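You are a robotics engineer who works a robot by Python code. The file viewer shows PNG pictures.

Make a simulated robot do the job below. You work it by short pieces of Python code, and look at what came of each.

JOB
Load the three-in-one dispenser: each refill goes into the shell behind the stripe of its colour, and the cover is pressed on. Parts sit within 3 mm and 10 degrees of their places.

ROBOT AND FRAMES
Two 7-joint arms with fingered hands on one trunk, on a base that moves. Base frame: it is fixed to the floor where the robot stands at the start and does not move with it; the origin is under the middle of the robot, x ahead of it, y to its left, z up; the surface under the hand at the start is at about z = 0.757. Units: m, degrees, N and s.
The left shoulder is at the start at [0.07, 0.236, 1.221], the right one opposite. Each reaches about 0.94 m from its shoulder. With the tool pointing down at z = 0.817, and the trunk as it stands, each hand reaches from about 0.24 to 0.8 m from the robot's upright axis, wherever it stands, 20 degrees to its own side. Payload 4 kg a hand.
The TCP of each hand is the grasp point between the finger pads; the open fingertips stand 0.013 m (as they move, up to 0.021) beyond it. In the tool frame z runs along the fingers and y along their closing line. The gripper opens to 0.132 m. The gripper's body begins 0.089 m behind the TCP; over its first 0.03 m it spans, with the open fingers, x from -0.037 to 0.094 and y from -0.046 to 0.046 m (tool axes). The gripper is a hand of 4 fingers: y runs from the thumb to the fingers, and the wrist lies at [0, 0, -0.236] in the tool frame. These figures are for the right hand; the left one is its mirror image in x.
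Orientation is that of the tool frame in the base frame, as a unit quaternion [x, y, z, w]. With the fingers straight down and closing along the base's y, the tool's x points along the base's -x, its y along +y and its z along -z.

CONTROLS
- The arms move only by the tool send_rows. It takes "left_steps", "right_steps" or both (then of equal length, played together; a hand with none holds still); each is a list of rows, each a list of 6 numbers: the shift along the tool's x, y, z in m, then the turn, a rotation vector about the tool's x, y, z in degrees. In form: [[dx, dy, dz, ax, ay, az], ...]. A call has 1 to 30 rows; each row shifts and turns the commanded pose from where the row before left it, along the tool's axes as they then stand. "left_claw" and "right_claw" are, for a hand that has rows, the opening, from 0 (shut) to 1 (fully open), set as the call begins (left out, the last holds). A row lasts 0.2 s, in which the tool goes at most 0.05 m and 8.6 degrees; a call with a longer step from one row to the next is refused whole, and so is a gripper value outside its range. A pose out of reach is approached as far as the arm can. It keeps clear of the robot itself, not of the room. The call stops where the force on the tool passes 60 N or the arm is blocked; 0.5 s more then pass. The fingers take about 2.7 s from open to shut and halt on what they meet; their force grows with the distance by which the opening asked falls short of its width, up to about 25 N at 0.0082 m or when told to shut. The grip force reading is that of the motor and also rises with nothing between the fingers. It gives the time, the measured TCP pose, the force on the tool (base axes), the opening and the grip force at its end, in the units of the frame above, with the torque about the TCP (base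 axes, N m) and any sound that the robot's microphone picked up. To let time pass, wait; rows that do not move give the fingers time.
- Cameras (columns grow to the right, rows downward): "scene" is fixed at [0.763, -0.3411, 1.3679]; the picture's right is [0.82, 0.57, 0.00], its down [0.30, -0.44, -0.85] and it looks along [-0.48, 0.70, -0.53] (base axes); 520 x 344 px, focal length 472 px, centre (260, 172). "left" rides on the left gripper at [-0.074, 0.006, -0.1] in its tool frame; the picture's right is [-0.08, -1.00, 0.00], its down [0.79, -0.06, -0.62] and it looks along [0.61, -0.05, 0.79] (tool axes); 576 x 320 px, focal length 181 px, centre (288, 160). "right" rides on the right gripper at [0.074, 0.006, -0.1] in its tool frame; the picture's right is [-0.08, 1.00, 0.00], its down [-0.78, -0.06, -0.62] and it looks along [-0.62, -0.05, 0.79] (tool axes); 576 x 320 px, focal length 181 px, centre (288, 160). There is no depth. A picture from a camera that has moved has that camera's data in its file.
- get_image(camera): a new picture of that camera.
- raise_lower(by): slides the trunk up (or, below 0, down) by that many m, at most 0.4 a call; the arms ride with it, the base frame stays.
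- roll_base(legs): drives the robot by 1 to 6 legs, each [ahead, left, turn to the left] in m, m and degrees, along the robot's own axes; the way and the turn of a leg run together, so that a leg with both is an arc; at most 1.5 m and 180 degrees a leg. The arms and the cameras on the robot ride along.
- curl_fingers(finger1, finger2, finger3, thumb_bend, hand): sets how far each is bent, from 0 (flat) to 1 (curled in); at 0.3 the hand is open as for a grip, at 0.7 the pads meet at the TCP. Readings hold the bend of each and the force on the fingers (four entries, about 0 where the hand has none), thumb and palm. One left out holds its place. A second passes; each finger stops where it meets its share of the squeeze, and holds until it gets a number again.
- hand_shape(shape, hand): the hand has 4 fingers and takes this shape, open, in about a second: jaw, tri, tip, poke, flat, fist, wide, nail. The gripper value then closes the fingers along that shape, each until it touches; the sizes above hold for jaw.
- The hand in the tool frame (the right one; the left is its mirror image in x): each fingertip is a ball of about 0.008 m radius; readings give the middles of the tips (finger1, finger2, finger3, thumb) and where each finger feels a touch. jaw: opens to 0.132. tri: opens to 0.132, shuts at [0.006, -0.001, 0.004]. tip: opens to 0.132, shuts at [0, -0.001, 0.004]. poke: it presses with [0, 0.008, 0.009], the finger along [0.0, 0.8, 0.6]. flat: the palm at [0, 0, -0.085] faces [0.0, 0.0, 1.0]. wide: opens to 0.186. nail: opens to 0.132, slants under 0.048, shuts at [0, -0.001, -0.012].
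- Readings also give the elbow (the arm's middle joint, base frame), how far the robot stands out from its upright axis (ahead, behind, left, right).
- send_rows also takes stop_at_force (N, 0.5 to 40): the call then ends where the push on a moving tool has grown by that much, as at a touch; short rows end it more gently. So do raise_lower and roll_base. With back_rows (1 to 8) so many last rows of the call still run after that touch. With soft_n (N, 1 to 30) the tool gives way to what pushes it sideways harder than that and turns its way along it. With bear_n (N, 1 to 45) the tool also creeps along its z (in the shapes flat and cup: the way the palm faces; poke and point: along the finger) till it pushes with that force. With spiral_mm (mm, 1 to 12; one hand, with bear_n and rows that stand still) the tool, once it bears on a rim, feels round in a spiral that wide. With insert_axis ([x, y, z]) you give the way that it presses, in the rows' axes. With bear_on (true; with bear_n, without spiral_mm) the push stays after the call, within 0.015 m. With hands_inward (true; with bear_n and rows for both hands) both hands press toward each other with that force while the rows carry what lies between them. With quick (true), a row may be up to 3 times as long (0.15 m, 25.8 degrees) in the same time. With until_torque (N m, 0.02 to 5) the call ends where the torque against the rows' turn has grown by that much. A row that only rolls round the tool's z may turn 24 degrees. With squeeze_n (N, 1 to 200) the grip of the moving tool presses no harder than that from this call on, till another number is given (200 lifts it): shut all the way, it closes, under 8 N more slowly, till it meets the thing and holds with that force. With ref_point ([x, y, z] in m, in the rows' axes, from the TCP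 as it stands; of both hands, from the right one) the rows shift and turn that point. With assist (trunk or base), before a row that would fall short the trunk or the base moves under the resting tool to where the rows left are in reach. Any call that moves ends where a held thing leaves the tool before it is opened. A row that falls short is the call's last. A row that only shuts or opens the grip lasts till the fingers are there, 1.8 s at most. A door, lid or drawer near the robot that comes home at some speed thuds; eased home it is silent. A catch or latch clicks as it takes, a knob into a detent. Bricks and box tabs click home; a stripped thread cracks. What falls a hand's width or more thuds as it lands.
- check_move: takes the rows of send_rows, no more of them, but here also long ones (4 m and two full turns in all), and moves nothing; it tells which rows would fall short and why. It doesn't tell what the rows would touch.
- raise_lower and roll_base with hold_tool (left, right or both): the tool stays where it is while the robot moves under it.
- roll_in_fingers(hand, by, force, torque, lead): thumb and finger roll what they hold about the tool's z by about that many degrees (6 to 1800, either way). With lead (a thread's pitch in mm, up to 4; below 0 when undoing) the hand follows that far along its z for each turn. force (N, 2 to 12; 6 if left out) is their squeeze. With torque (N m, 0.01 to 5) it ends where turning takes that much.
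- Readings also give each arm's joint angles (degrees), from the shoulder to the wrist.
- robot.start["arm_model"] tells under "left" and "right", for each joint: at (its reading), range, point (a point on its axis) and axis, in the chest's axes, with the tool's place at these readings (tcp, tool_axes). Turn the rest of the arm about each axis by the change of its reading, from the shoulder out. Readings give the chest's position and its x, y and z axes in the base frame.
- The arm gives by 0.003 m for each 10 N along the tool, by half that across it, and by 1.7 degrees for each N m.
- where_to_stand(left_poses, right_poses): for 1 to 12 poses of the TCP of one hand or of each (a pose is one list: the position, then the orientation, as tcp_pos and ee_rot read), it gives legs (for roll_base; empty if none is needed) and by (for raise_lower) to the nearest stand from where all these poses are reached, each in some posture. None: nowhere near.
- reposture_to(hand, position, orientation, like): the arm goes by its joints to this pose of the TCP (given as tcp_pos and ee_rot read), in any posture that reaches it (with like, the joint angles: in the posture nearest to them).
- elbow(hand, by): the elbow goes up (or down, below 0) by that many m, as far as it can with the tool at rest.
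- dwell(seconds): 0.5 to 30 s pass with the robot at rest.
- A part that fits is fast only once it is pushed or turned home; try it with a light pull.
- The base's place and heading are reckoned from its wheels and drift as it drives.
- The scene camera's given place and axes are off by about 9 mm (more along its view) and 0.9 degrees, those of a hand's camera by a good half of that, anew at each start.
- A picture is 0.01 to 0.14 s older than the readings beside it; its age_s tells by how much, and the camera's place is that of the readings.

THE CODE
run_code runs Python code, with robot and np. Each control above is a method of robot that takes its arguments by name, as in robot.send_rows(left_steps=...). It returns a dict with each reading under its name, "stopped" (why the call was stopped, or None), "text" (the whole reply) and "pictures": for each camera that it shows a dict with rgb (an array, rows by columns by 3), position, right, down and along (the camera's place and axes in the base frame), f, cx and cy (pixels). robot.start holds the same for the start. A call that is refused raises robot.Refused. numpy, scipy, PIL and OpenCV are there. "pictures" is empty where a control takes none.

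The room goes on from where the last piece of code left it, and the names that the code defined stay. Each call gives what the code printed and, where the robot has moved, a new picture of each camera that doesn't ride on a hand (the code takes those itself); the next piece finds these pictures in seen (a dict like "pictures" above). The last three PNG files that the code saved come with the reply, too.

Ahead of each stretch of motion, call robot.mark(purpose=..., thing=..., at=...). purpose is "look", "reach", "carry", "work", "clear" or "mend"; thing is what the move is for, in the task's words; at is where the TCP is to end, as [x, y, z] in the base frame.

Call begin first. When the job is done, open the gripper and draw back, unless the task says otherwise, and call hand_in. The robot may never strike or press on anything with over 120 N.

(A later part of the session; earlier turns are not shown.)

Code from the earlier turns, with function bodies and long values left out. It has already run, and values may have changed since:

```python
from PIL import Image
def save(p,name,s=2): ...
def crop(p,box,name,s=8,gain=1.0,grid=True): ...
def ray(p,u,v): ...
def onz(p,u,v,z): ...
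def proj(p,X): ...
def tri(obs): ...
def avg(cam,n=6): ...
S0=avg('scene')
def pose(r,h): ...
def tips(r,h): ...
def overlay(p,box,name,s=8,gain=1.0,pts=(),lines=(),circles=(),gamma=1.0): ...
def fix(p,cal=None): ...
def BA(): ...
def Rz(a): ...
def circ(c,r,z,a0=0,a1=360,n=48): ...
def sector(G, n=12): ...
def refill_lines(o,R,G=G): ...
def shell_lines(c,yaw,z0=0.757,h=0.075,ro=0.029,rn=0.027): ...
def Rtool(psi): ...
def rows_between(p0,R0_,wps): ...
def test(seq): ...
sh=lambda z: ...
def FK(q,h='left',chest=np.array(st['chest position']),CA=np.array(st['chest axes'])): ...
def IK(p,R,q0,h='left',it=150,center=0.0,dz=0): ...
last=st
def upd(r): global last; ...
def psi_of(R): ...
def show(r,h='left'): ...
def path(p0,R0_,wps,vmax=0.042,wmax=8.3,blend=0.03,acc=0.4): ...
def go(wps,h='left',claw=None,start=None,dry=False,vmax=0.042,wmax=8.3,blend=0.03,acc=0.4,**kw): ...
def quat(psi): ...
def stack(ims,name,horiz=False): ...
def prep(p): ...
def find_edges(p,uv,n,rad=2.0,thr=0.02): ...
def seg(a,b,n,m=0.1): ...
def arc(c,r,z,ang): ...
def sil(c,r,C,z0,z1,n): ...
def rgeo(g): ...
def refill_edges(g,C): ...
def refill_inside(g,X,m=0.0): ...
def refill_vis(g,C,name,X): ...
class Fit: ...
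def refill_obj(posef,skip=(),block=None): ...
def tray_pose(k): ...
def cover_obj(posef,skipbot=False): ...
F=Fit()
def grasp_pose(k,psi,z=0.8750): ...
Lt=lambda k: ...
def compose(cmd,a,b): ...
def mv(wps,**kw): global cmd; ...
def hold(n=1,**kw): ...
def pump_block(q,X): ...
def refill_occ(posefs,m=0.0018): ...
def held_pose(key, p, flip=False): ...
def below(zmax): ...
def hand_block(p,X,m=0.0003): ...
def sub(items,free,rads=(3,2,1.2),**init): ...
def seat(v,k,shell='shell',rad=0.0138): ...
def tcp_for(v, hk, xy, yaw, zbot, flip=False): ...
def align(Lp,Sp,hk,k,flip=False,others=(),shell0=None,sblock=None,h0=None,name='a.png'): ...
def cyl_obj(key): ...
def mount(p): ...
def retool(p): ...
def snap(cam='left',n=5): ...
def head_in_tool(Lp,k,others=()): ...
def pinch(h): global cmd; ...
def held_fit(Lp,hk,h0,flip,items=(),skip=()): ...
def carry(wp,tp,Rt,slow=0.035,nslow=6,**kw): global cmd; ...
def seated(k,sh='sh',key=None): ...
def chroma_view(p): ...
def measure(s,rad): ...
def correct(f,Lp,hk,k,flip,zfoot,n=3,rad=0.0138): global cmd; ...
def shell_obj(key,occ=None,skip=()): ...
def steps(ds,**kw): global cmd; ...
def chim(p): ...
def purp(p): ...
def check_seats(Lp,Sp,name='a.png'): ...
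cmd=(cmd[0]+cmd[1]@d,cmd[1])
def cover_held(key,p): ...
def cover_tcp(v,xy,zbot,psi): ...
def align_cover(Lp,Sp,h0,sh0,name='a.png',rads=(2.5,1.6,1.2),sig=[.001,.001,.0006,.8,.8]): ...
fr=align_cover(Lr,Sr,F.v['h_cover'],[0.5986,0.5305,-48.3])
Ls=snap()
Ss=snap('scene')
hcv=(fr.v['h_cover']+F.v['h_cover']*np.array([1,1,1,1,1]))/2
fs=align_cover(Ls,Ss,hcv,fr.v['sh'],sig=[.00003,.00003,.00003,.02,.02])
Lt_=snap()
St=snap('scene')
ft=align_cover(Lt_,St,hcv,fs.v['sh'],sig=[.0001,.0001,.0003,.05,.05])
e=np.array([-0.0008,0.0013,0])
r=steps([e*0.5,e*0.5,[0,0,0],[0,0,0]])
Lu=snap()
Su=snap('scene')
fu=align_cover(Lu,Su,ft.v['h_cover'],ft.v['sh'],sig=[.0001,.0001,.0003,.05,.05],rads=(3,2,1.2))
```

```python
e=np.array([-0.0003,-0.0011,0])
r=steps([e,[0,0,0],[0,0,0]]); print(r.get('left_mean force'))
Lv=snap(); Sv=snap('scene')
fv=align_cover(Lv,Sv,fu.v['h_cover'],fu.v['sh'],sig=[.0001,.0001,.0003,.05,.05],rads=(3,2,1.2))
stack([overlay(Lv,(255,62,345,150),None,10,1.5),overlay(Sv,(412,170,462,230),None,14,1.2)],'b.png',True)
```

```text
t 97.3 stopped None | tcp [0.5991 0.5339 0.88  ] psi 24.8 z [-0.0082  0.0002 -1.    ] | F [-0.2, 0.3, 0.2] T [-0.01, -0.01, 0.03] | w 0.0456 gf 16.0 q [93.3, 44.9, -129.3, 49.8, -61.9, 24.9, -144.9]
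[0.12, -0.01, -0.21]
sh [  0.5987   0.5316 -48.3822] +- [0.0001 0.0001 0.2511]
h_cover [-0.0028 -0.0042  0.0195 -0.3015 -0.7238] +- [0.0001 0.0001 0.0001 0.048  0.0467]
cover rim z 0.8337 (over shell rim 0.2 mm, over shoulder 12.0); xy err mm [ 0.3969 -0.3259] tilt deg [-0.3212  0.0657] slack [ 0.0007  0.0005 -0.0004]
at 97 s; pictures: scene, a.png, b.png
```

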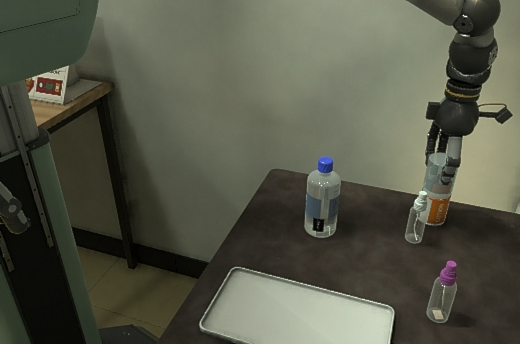

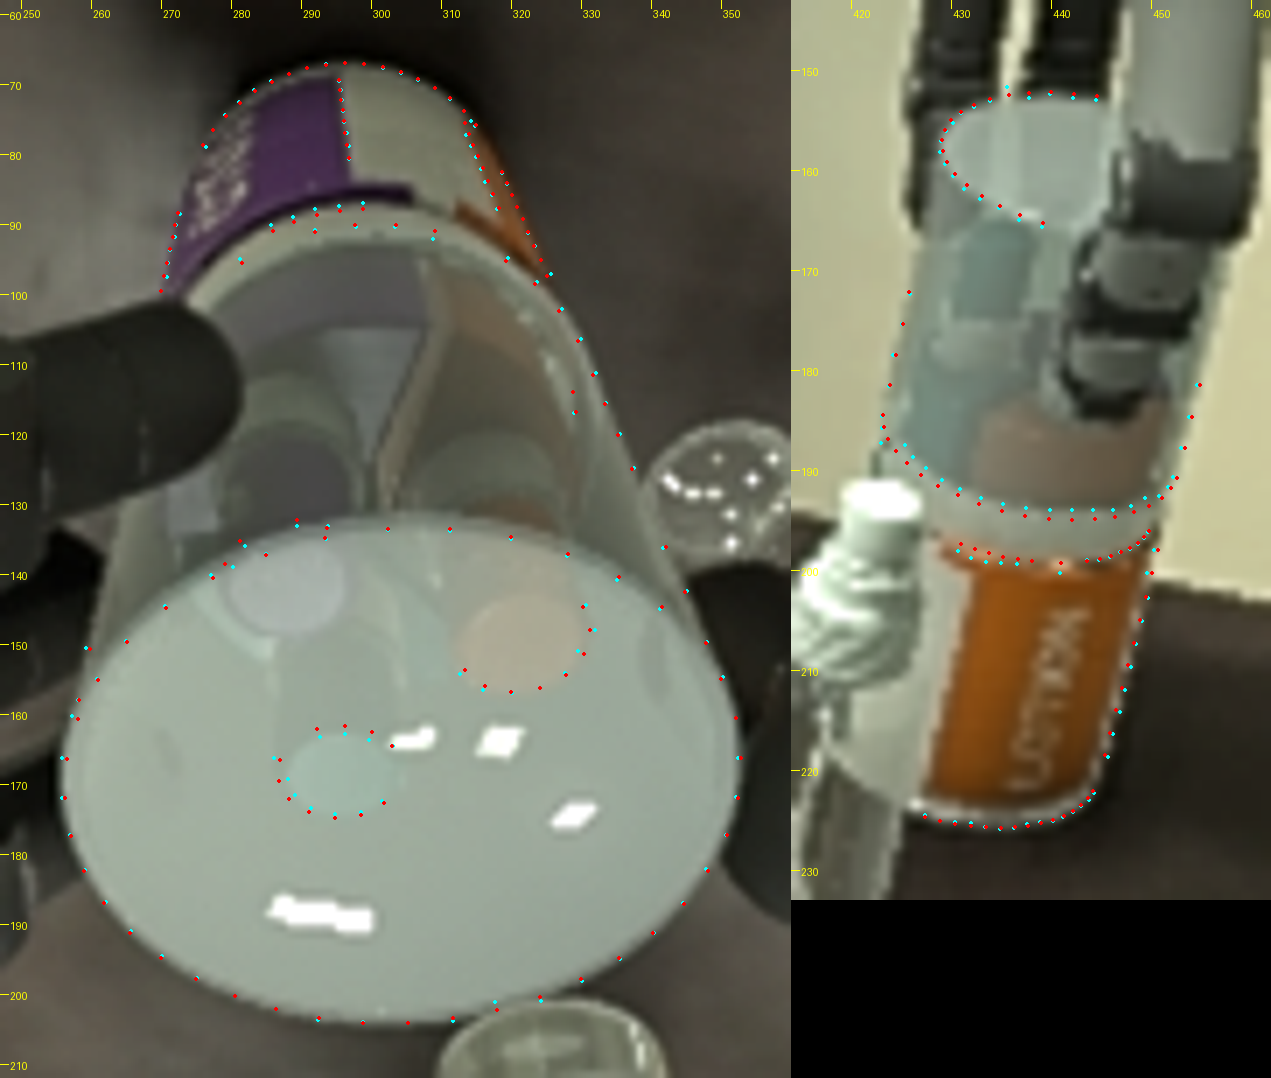

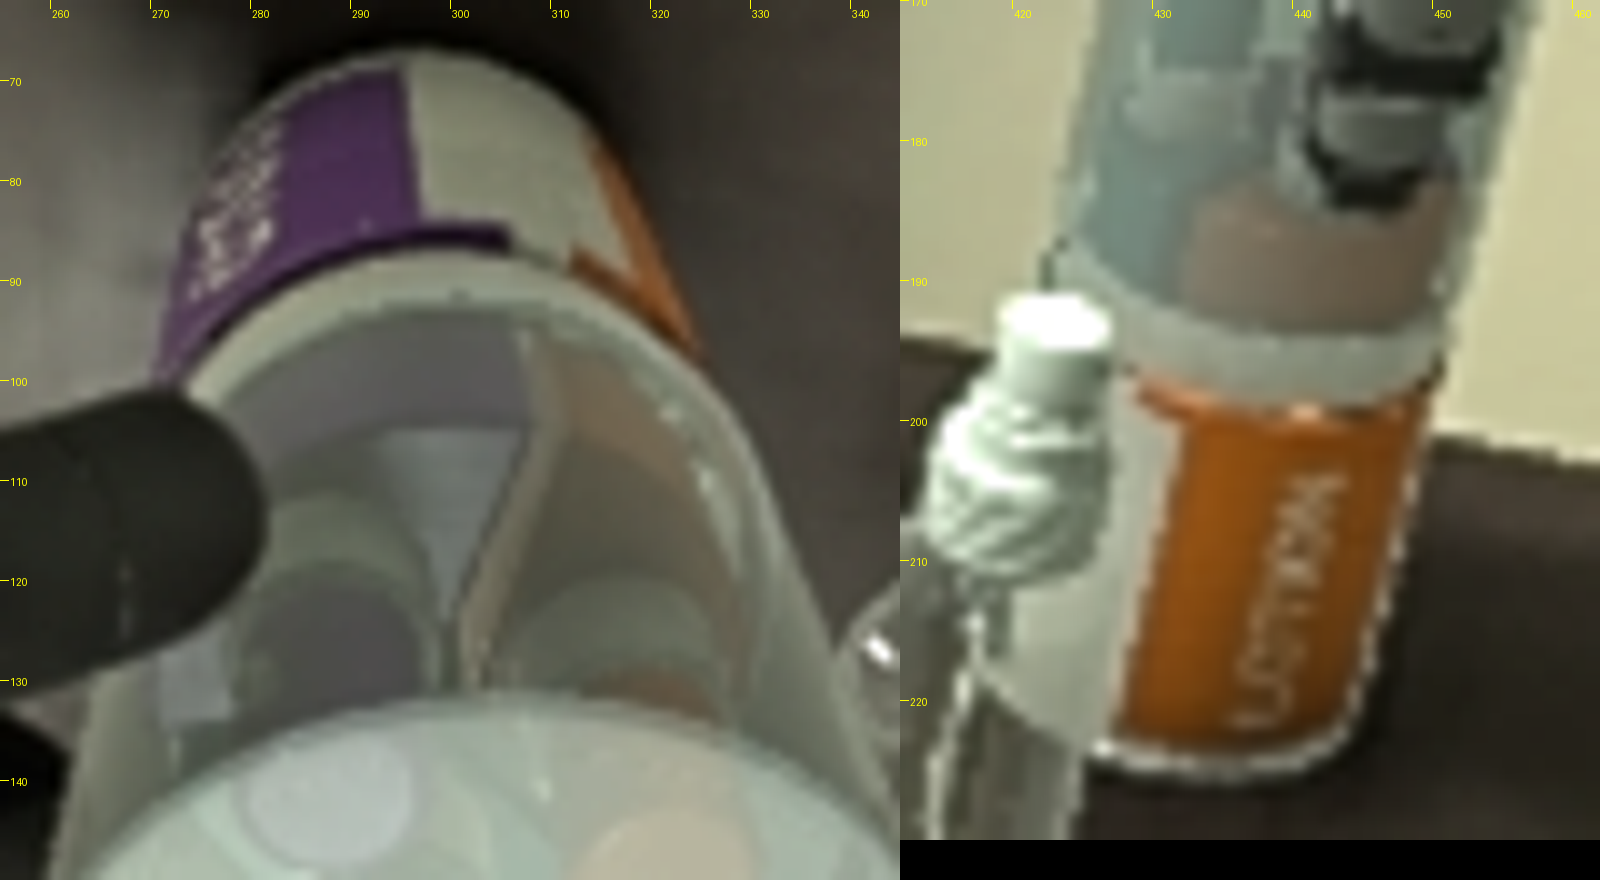

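```python
r=steps([[-0.0003,0.0003,-0.0005]]+[[0,0,-.0012]]*13,stop_at_force=8.0); print(r['text'][:120]); print([l for l in r['text'].split('\n') if 'sound' in l or 'hear' in l or 'click' in l], r['left_finger forces'], r['left_fingertips'])
Lw=snap(); Sw=snap('scene')
fw=align_cover(Lw,Sw,fv.v['h_cover'],fv.v['sh'],sig=[.0002,.0002,.0006,.1,.1],rads=(3,2,1.2))
stack([overlay(Lw,(255,62,345,150),None,10,1.5),overlay(Sw,(412,170,462,230),None,14,1.2)],'b.png',True)
```

```text
t 100.9 stopped stopped in row 14 (left hand): the force on the tool changed by as much as was asked; the commanded pose now lies on the row's line, as far along as the tool got | tcp [0.5977 0.5336 0.8685] psi 24.7 z [-0.0126  0.0013 -0.9999] | F [-1.2, -0.1, 2.6] T [0.05, 0.04, -0.01] | w 0.0456 gf 16.0 q [91.5, 44.0, -129.4, 48.3, -60.7, 25.2, -144.8]
time_s: 100.9
left_tcp_pos: [0.5977, 0.5336, 0.8685]
left_ee_rot: [-0.214, 0.977, 0.002, -0.006]
left_force: [-1.2, -0.1
['heard: snap'] [5.5, 6.1, 6.9, 0.0, 16.1, 0.0] [[-0.0228, 0.0186, 0.0049], [-0.0001, 0.0301, 0.0045], [0.0227, 0.0227, 0.0046], [-0.0008, -0.0385, 0.0029]]
sh [  0.598    0.5298 -48.165 ] +- [0.0001 0.0001 0.2486]
h_cover [-0.0029 -0.0042  0.0197 -0.3126 -0.6927] +- [0.0001 0.0001 0.0001 0.0793 0.066 ]
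cover rim z 0.8218 (over shell rim -11.7 mm, over shoulder 0.1); xy err mm [0.7293 0.4006] tilt deg [-0.1626 -0.0997] slack [ 0.0009  0.0004 -0.0001]
at 101 s; pictures: scene, a.png, b.png
```

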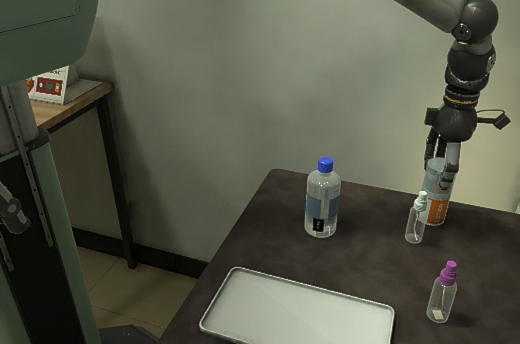

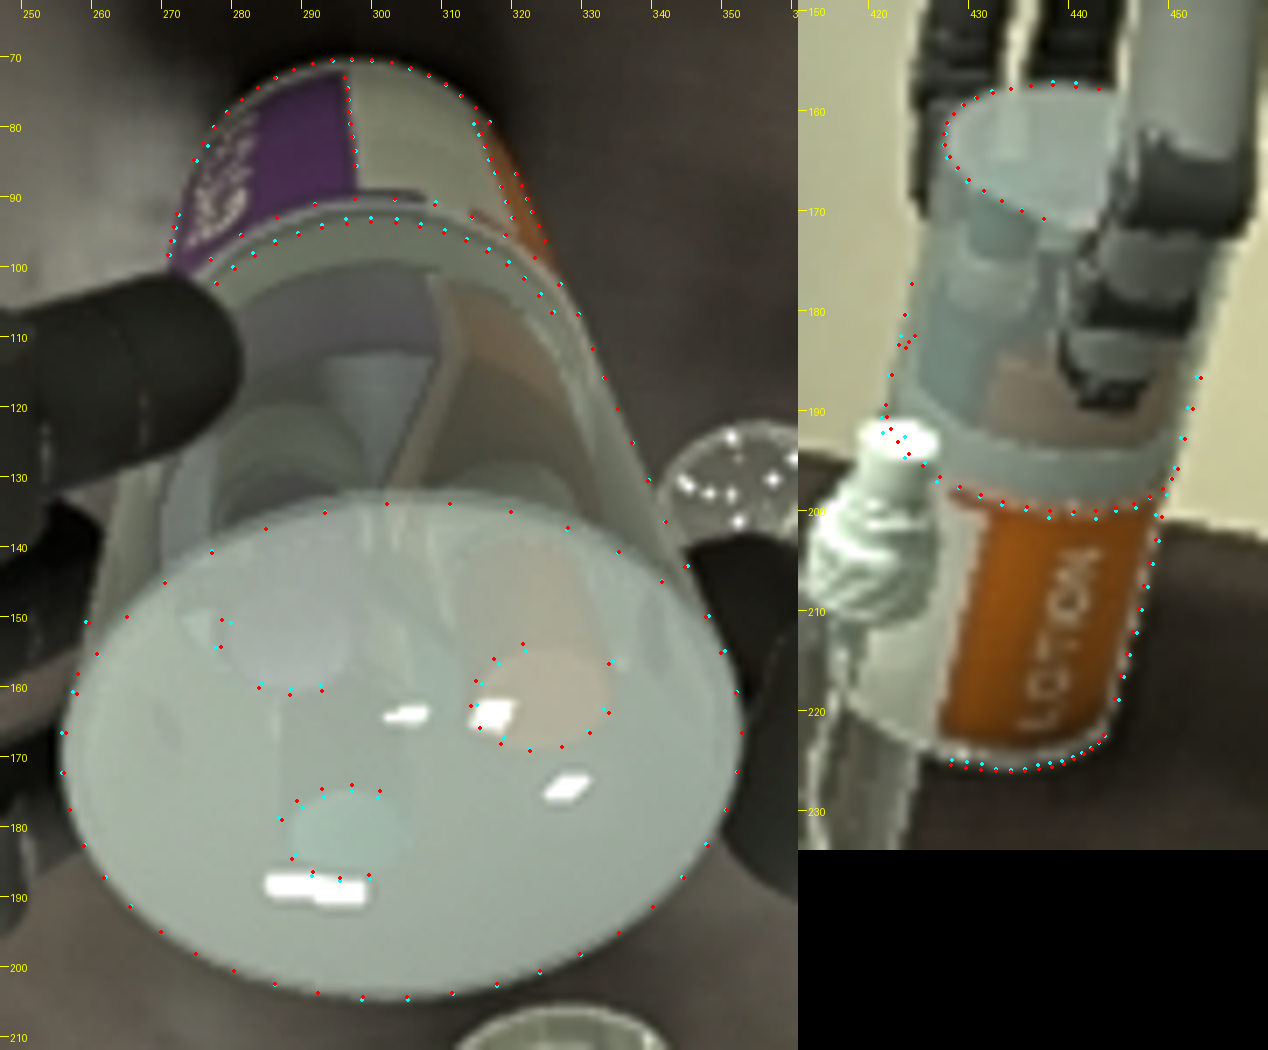

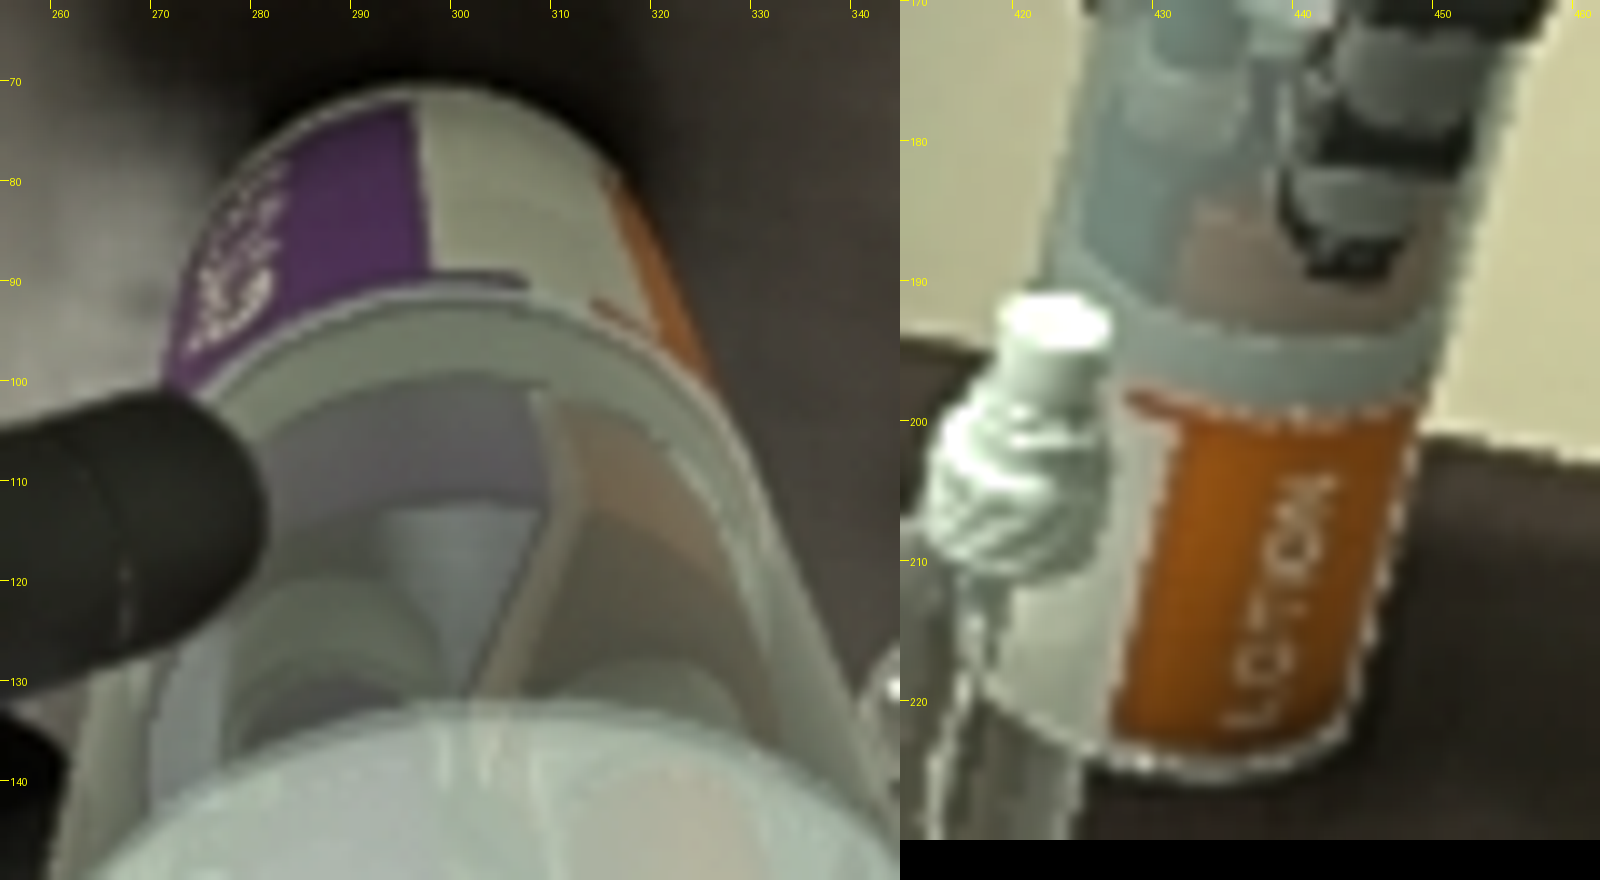

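```python
print([l for l in last['text'].split('\n') if not l.startswith(('left_','right_'))])
p_now=cmd[0].copy(); end=np.array([0.53,0.47,1.03])
robot.mark(purpose='clear',thing='cover',at=[float(x) for x in end])
r=hold(1,left_claw=0.66); print(r['left_fingertips'],r['left_finger forces'])
if r['left_gripper_width']>0.075:
    r=mv([(p_now+[0,0,0.075],cmd[1]),(end,25)],vmax=0.03,blend=0.025,acc=0.3,claw=1.0); print([l for l in r['text'].split('\n') if 'heard' in l])
Lx=snap(); Sx=snap('scene'); save(Lx,'a.png')
stack([overlay(S0,(400,145,470,250),None,9,1.2),overlay(Sx,(400,145,470,250),None,9,1.2)],'b.png',True)
d=np.abs(Sx['rgb'].astype(int)-S0['rgb'].astype(int)).max(-1); stack([Image.fromarray(Sx['rgb']).resize((1040,688)),Image.fromarray(np.clip(d*3,0,255).astype(np.uint8)).convert('RGB').resize((1040,688))],'c.png')
```

```text
['time_s: 100.9', "left joints allow a turn about the tool's z of: [30.0, -350.0]", 'trunk travel left (down, up): [-0.783, 0.157]', 'robot x, y, heading: [-0.0006, 0.0026, 0.1]', 'stands out: [0.692, 0.288, 0.601, 0.579]', 'chest position: [0.0042, 0.0003, 1.3021]', 'chest axes: [[1.0, 0.0, -0.003], [0.0, 1.0, -0.0003], [0.003, 0.0003, 1.0]]', 'heard: snap', "stopped in row 14 (left hand): the force on the tool changed by as much as was asked; the commanded pose now lies on the row's line, as far along as the tool got"]
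t 102.9 stopped None | tcp [0.5965 0.5349 0.8671] psi 24.8 z [-0.0082  0.0002 -1.    ] | F [-0.3, 0.0, 0.6] T [-0.01, 0.04, 0.04] | w 0.0875 gf 0.0 q [91.5, 44.5, -129.2, 48.9, -60.5, 25.0, -144.7]
[[-0.0228, 0.051, 0.0051], [-0.0007, 0.0508, 0.0053], [0.023, 0.0507, 0.0044], [-0.0001, -0.0547, 0.0026]] [0.0, 0.1, 0.0, 0.0, 0.1, 0.0]
t 105.3 stopped None | tcp [0.5339 0.4702 1.0296] psi 24.8 z [ 0.0011  0.0043 -1.    ] | F [0.2, 0.6, 0.5] T [0.04, 0.01, 0.01] | w 0.1312 gf 0.1 q [117.1, 60.3, -123.2, 86.5, -81.4, 13.4, -131.7]
[]
at 105 s; pictures: scene, a.png, b.png, c.png
```

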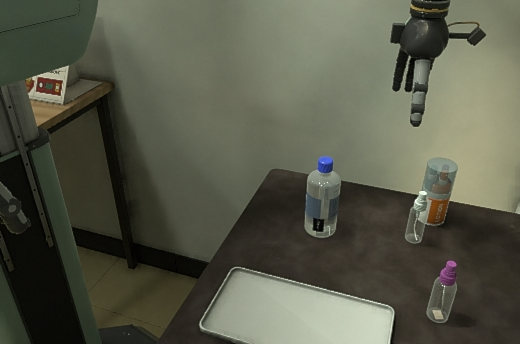

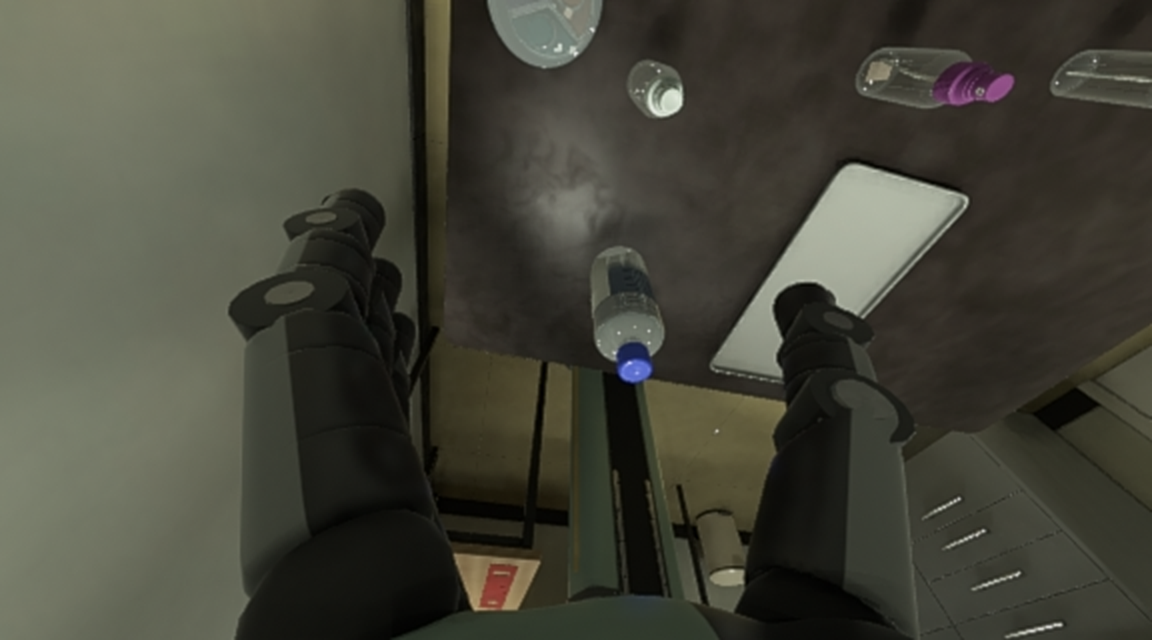

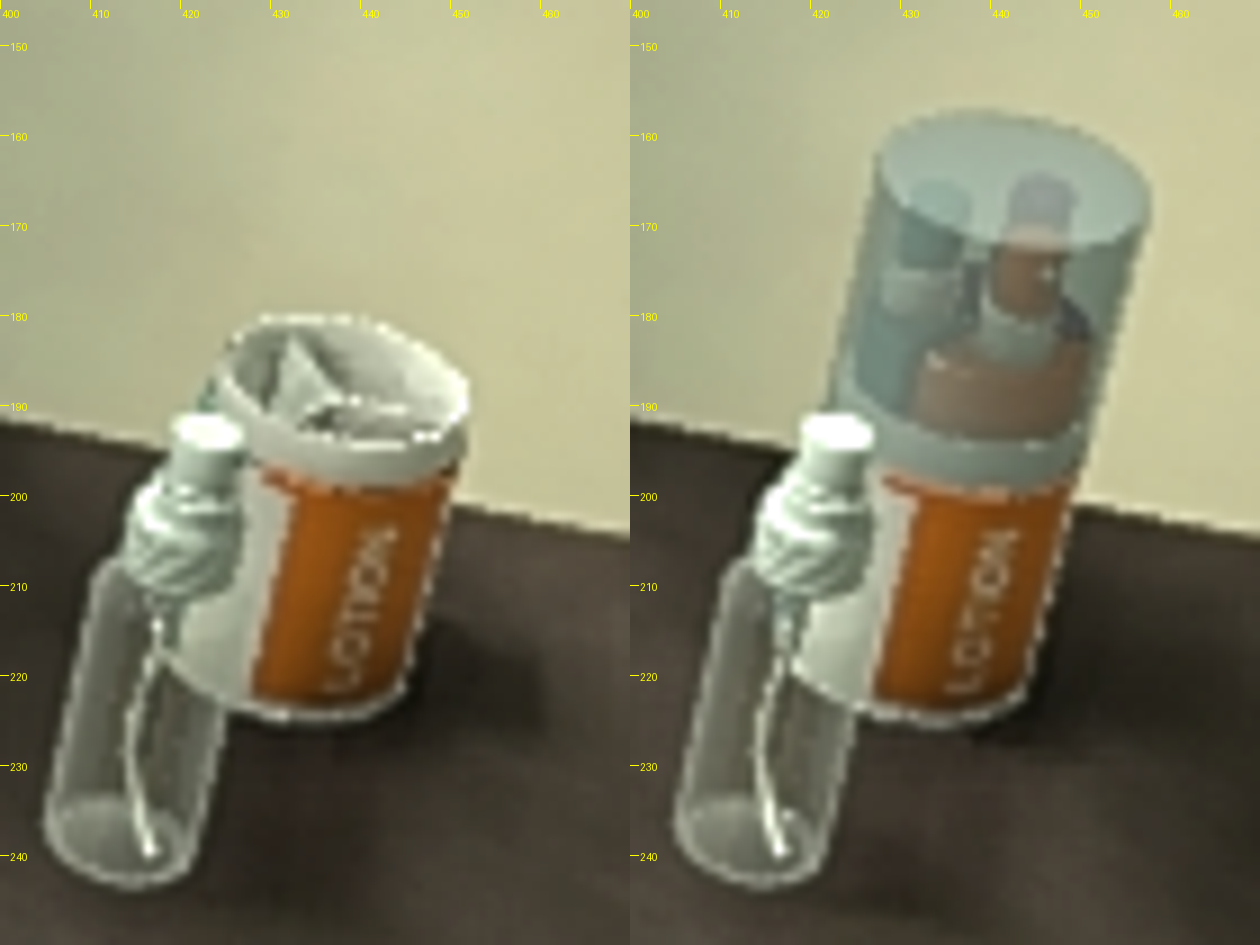

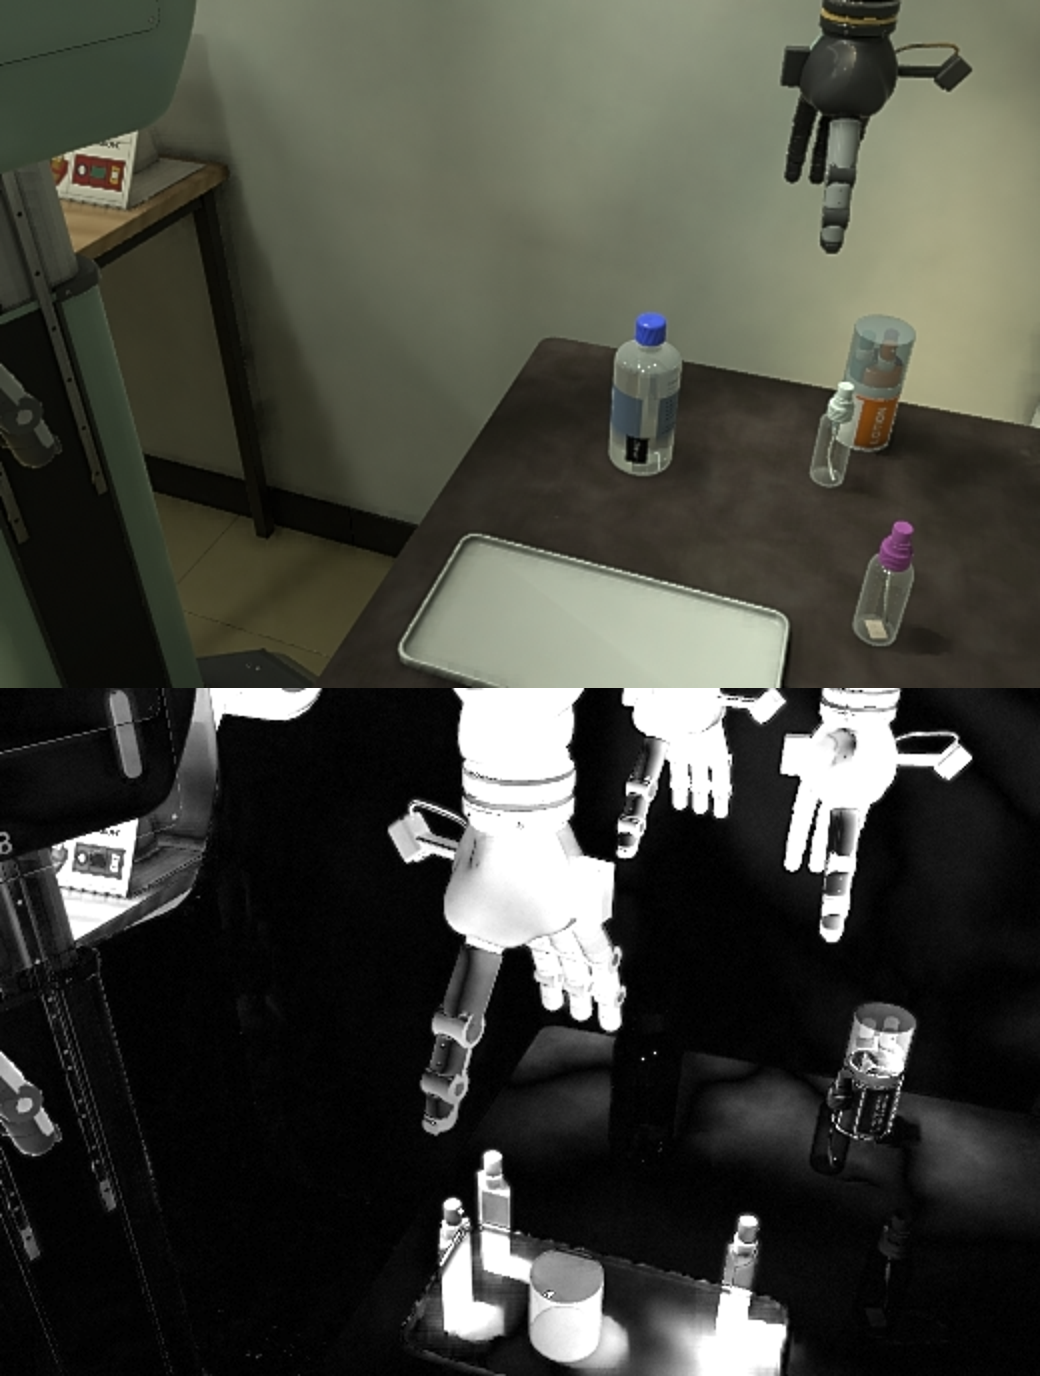

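Request:
hand_in()

```text
Handed in.
```

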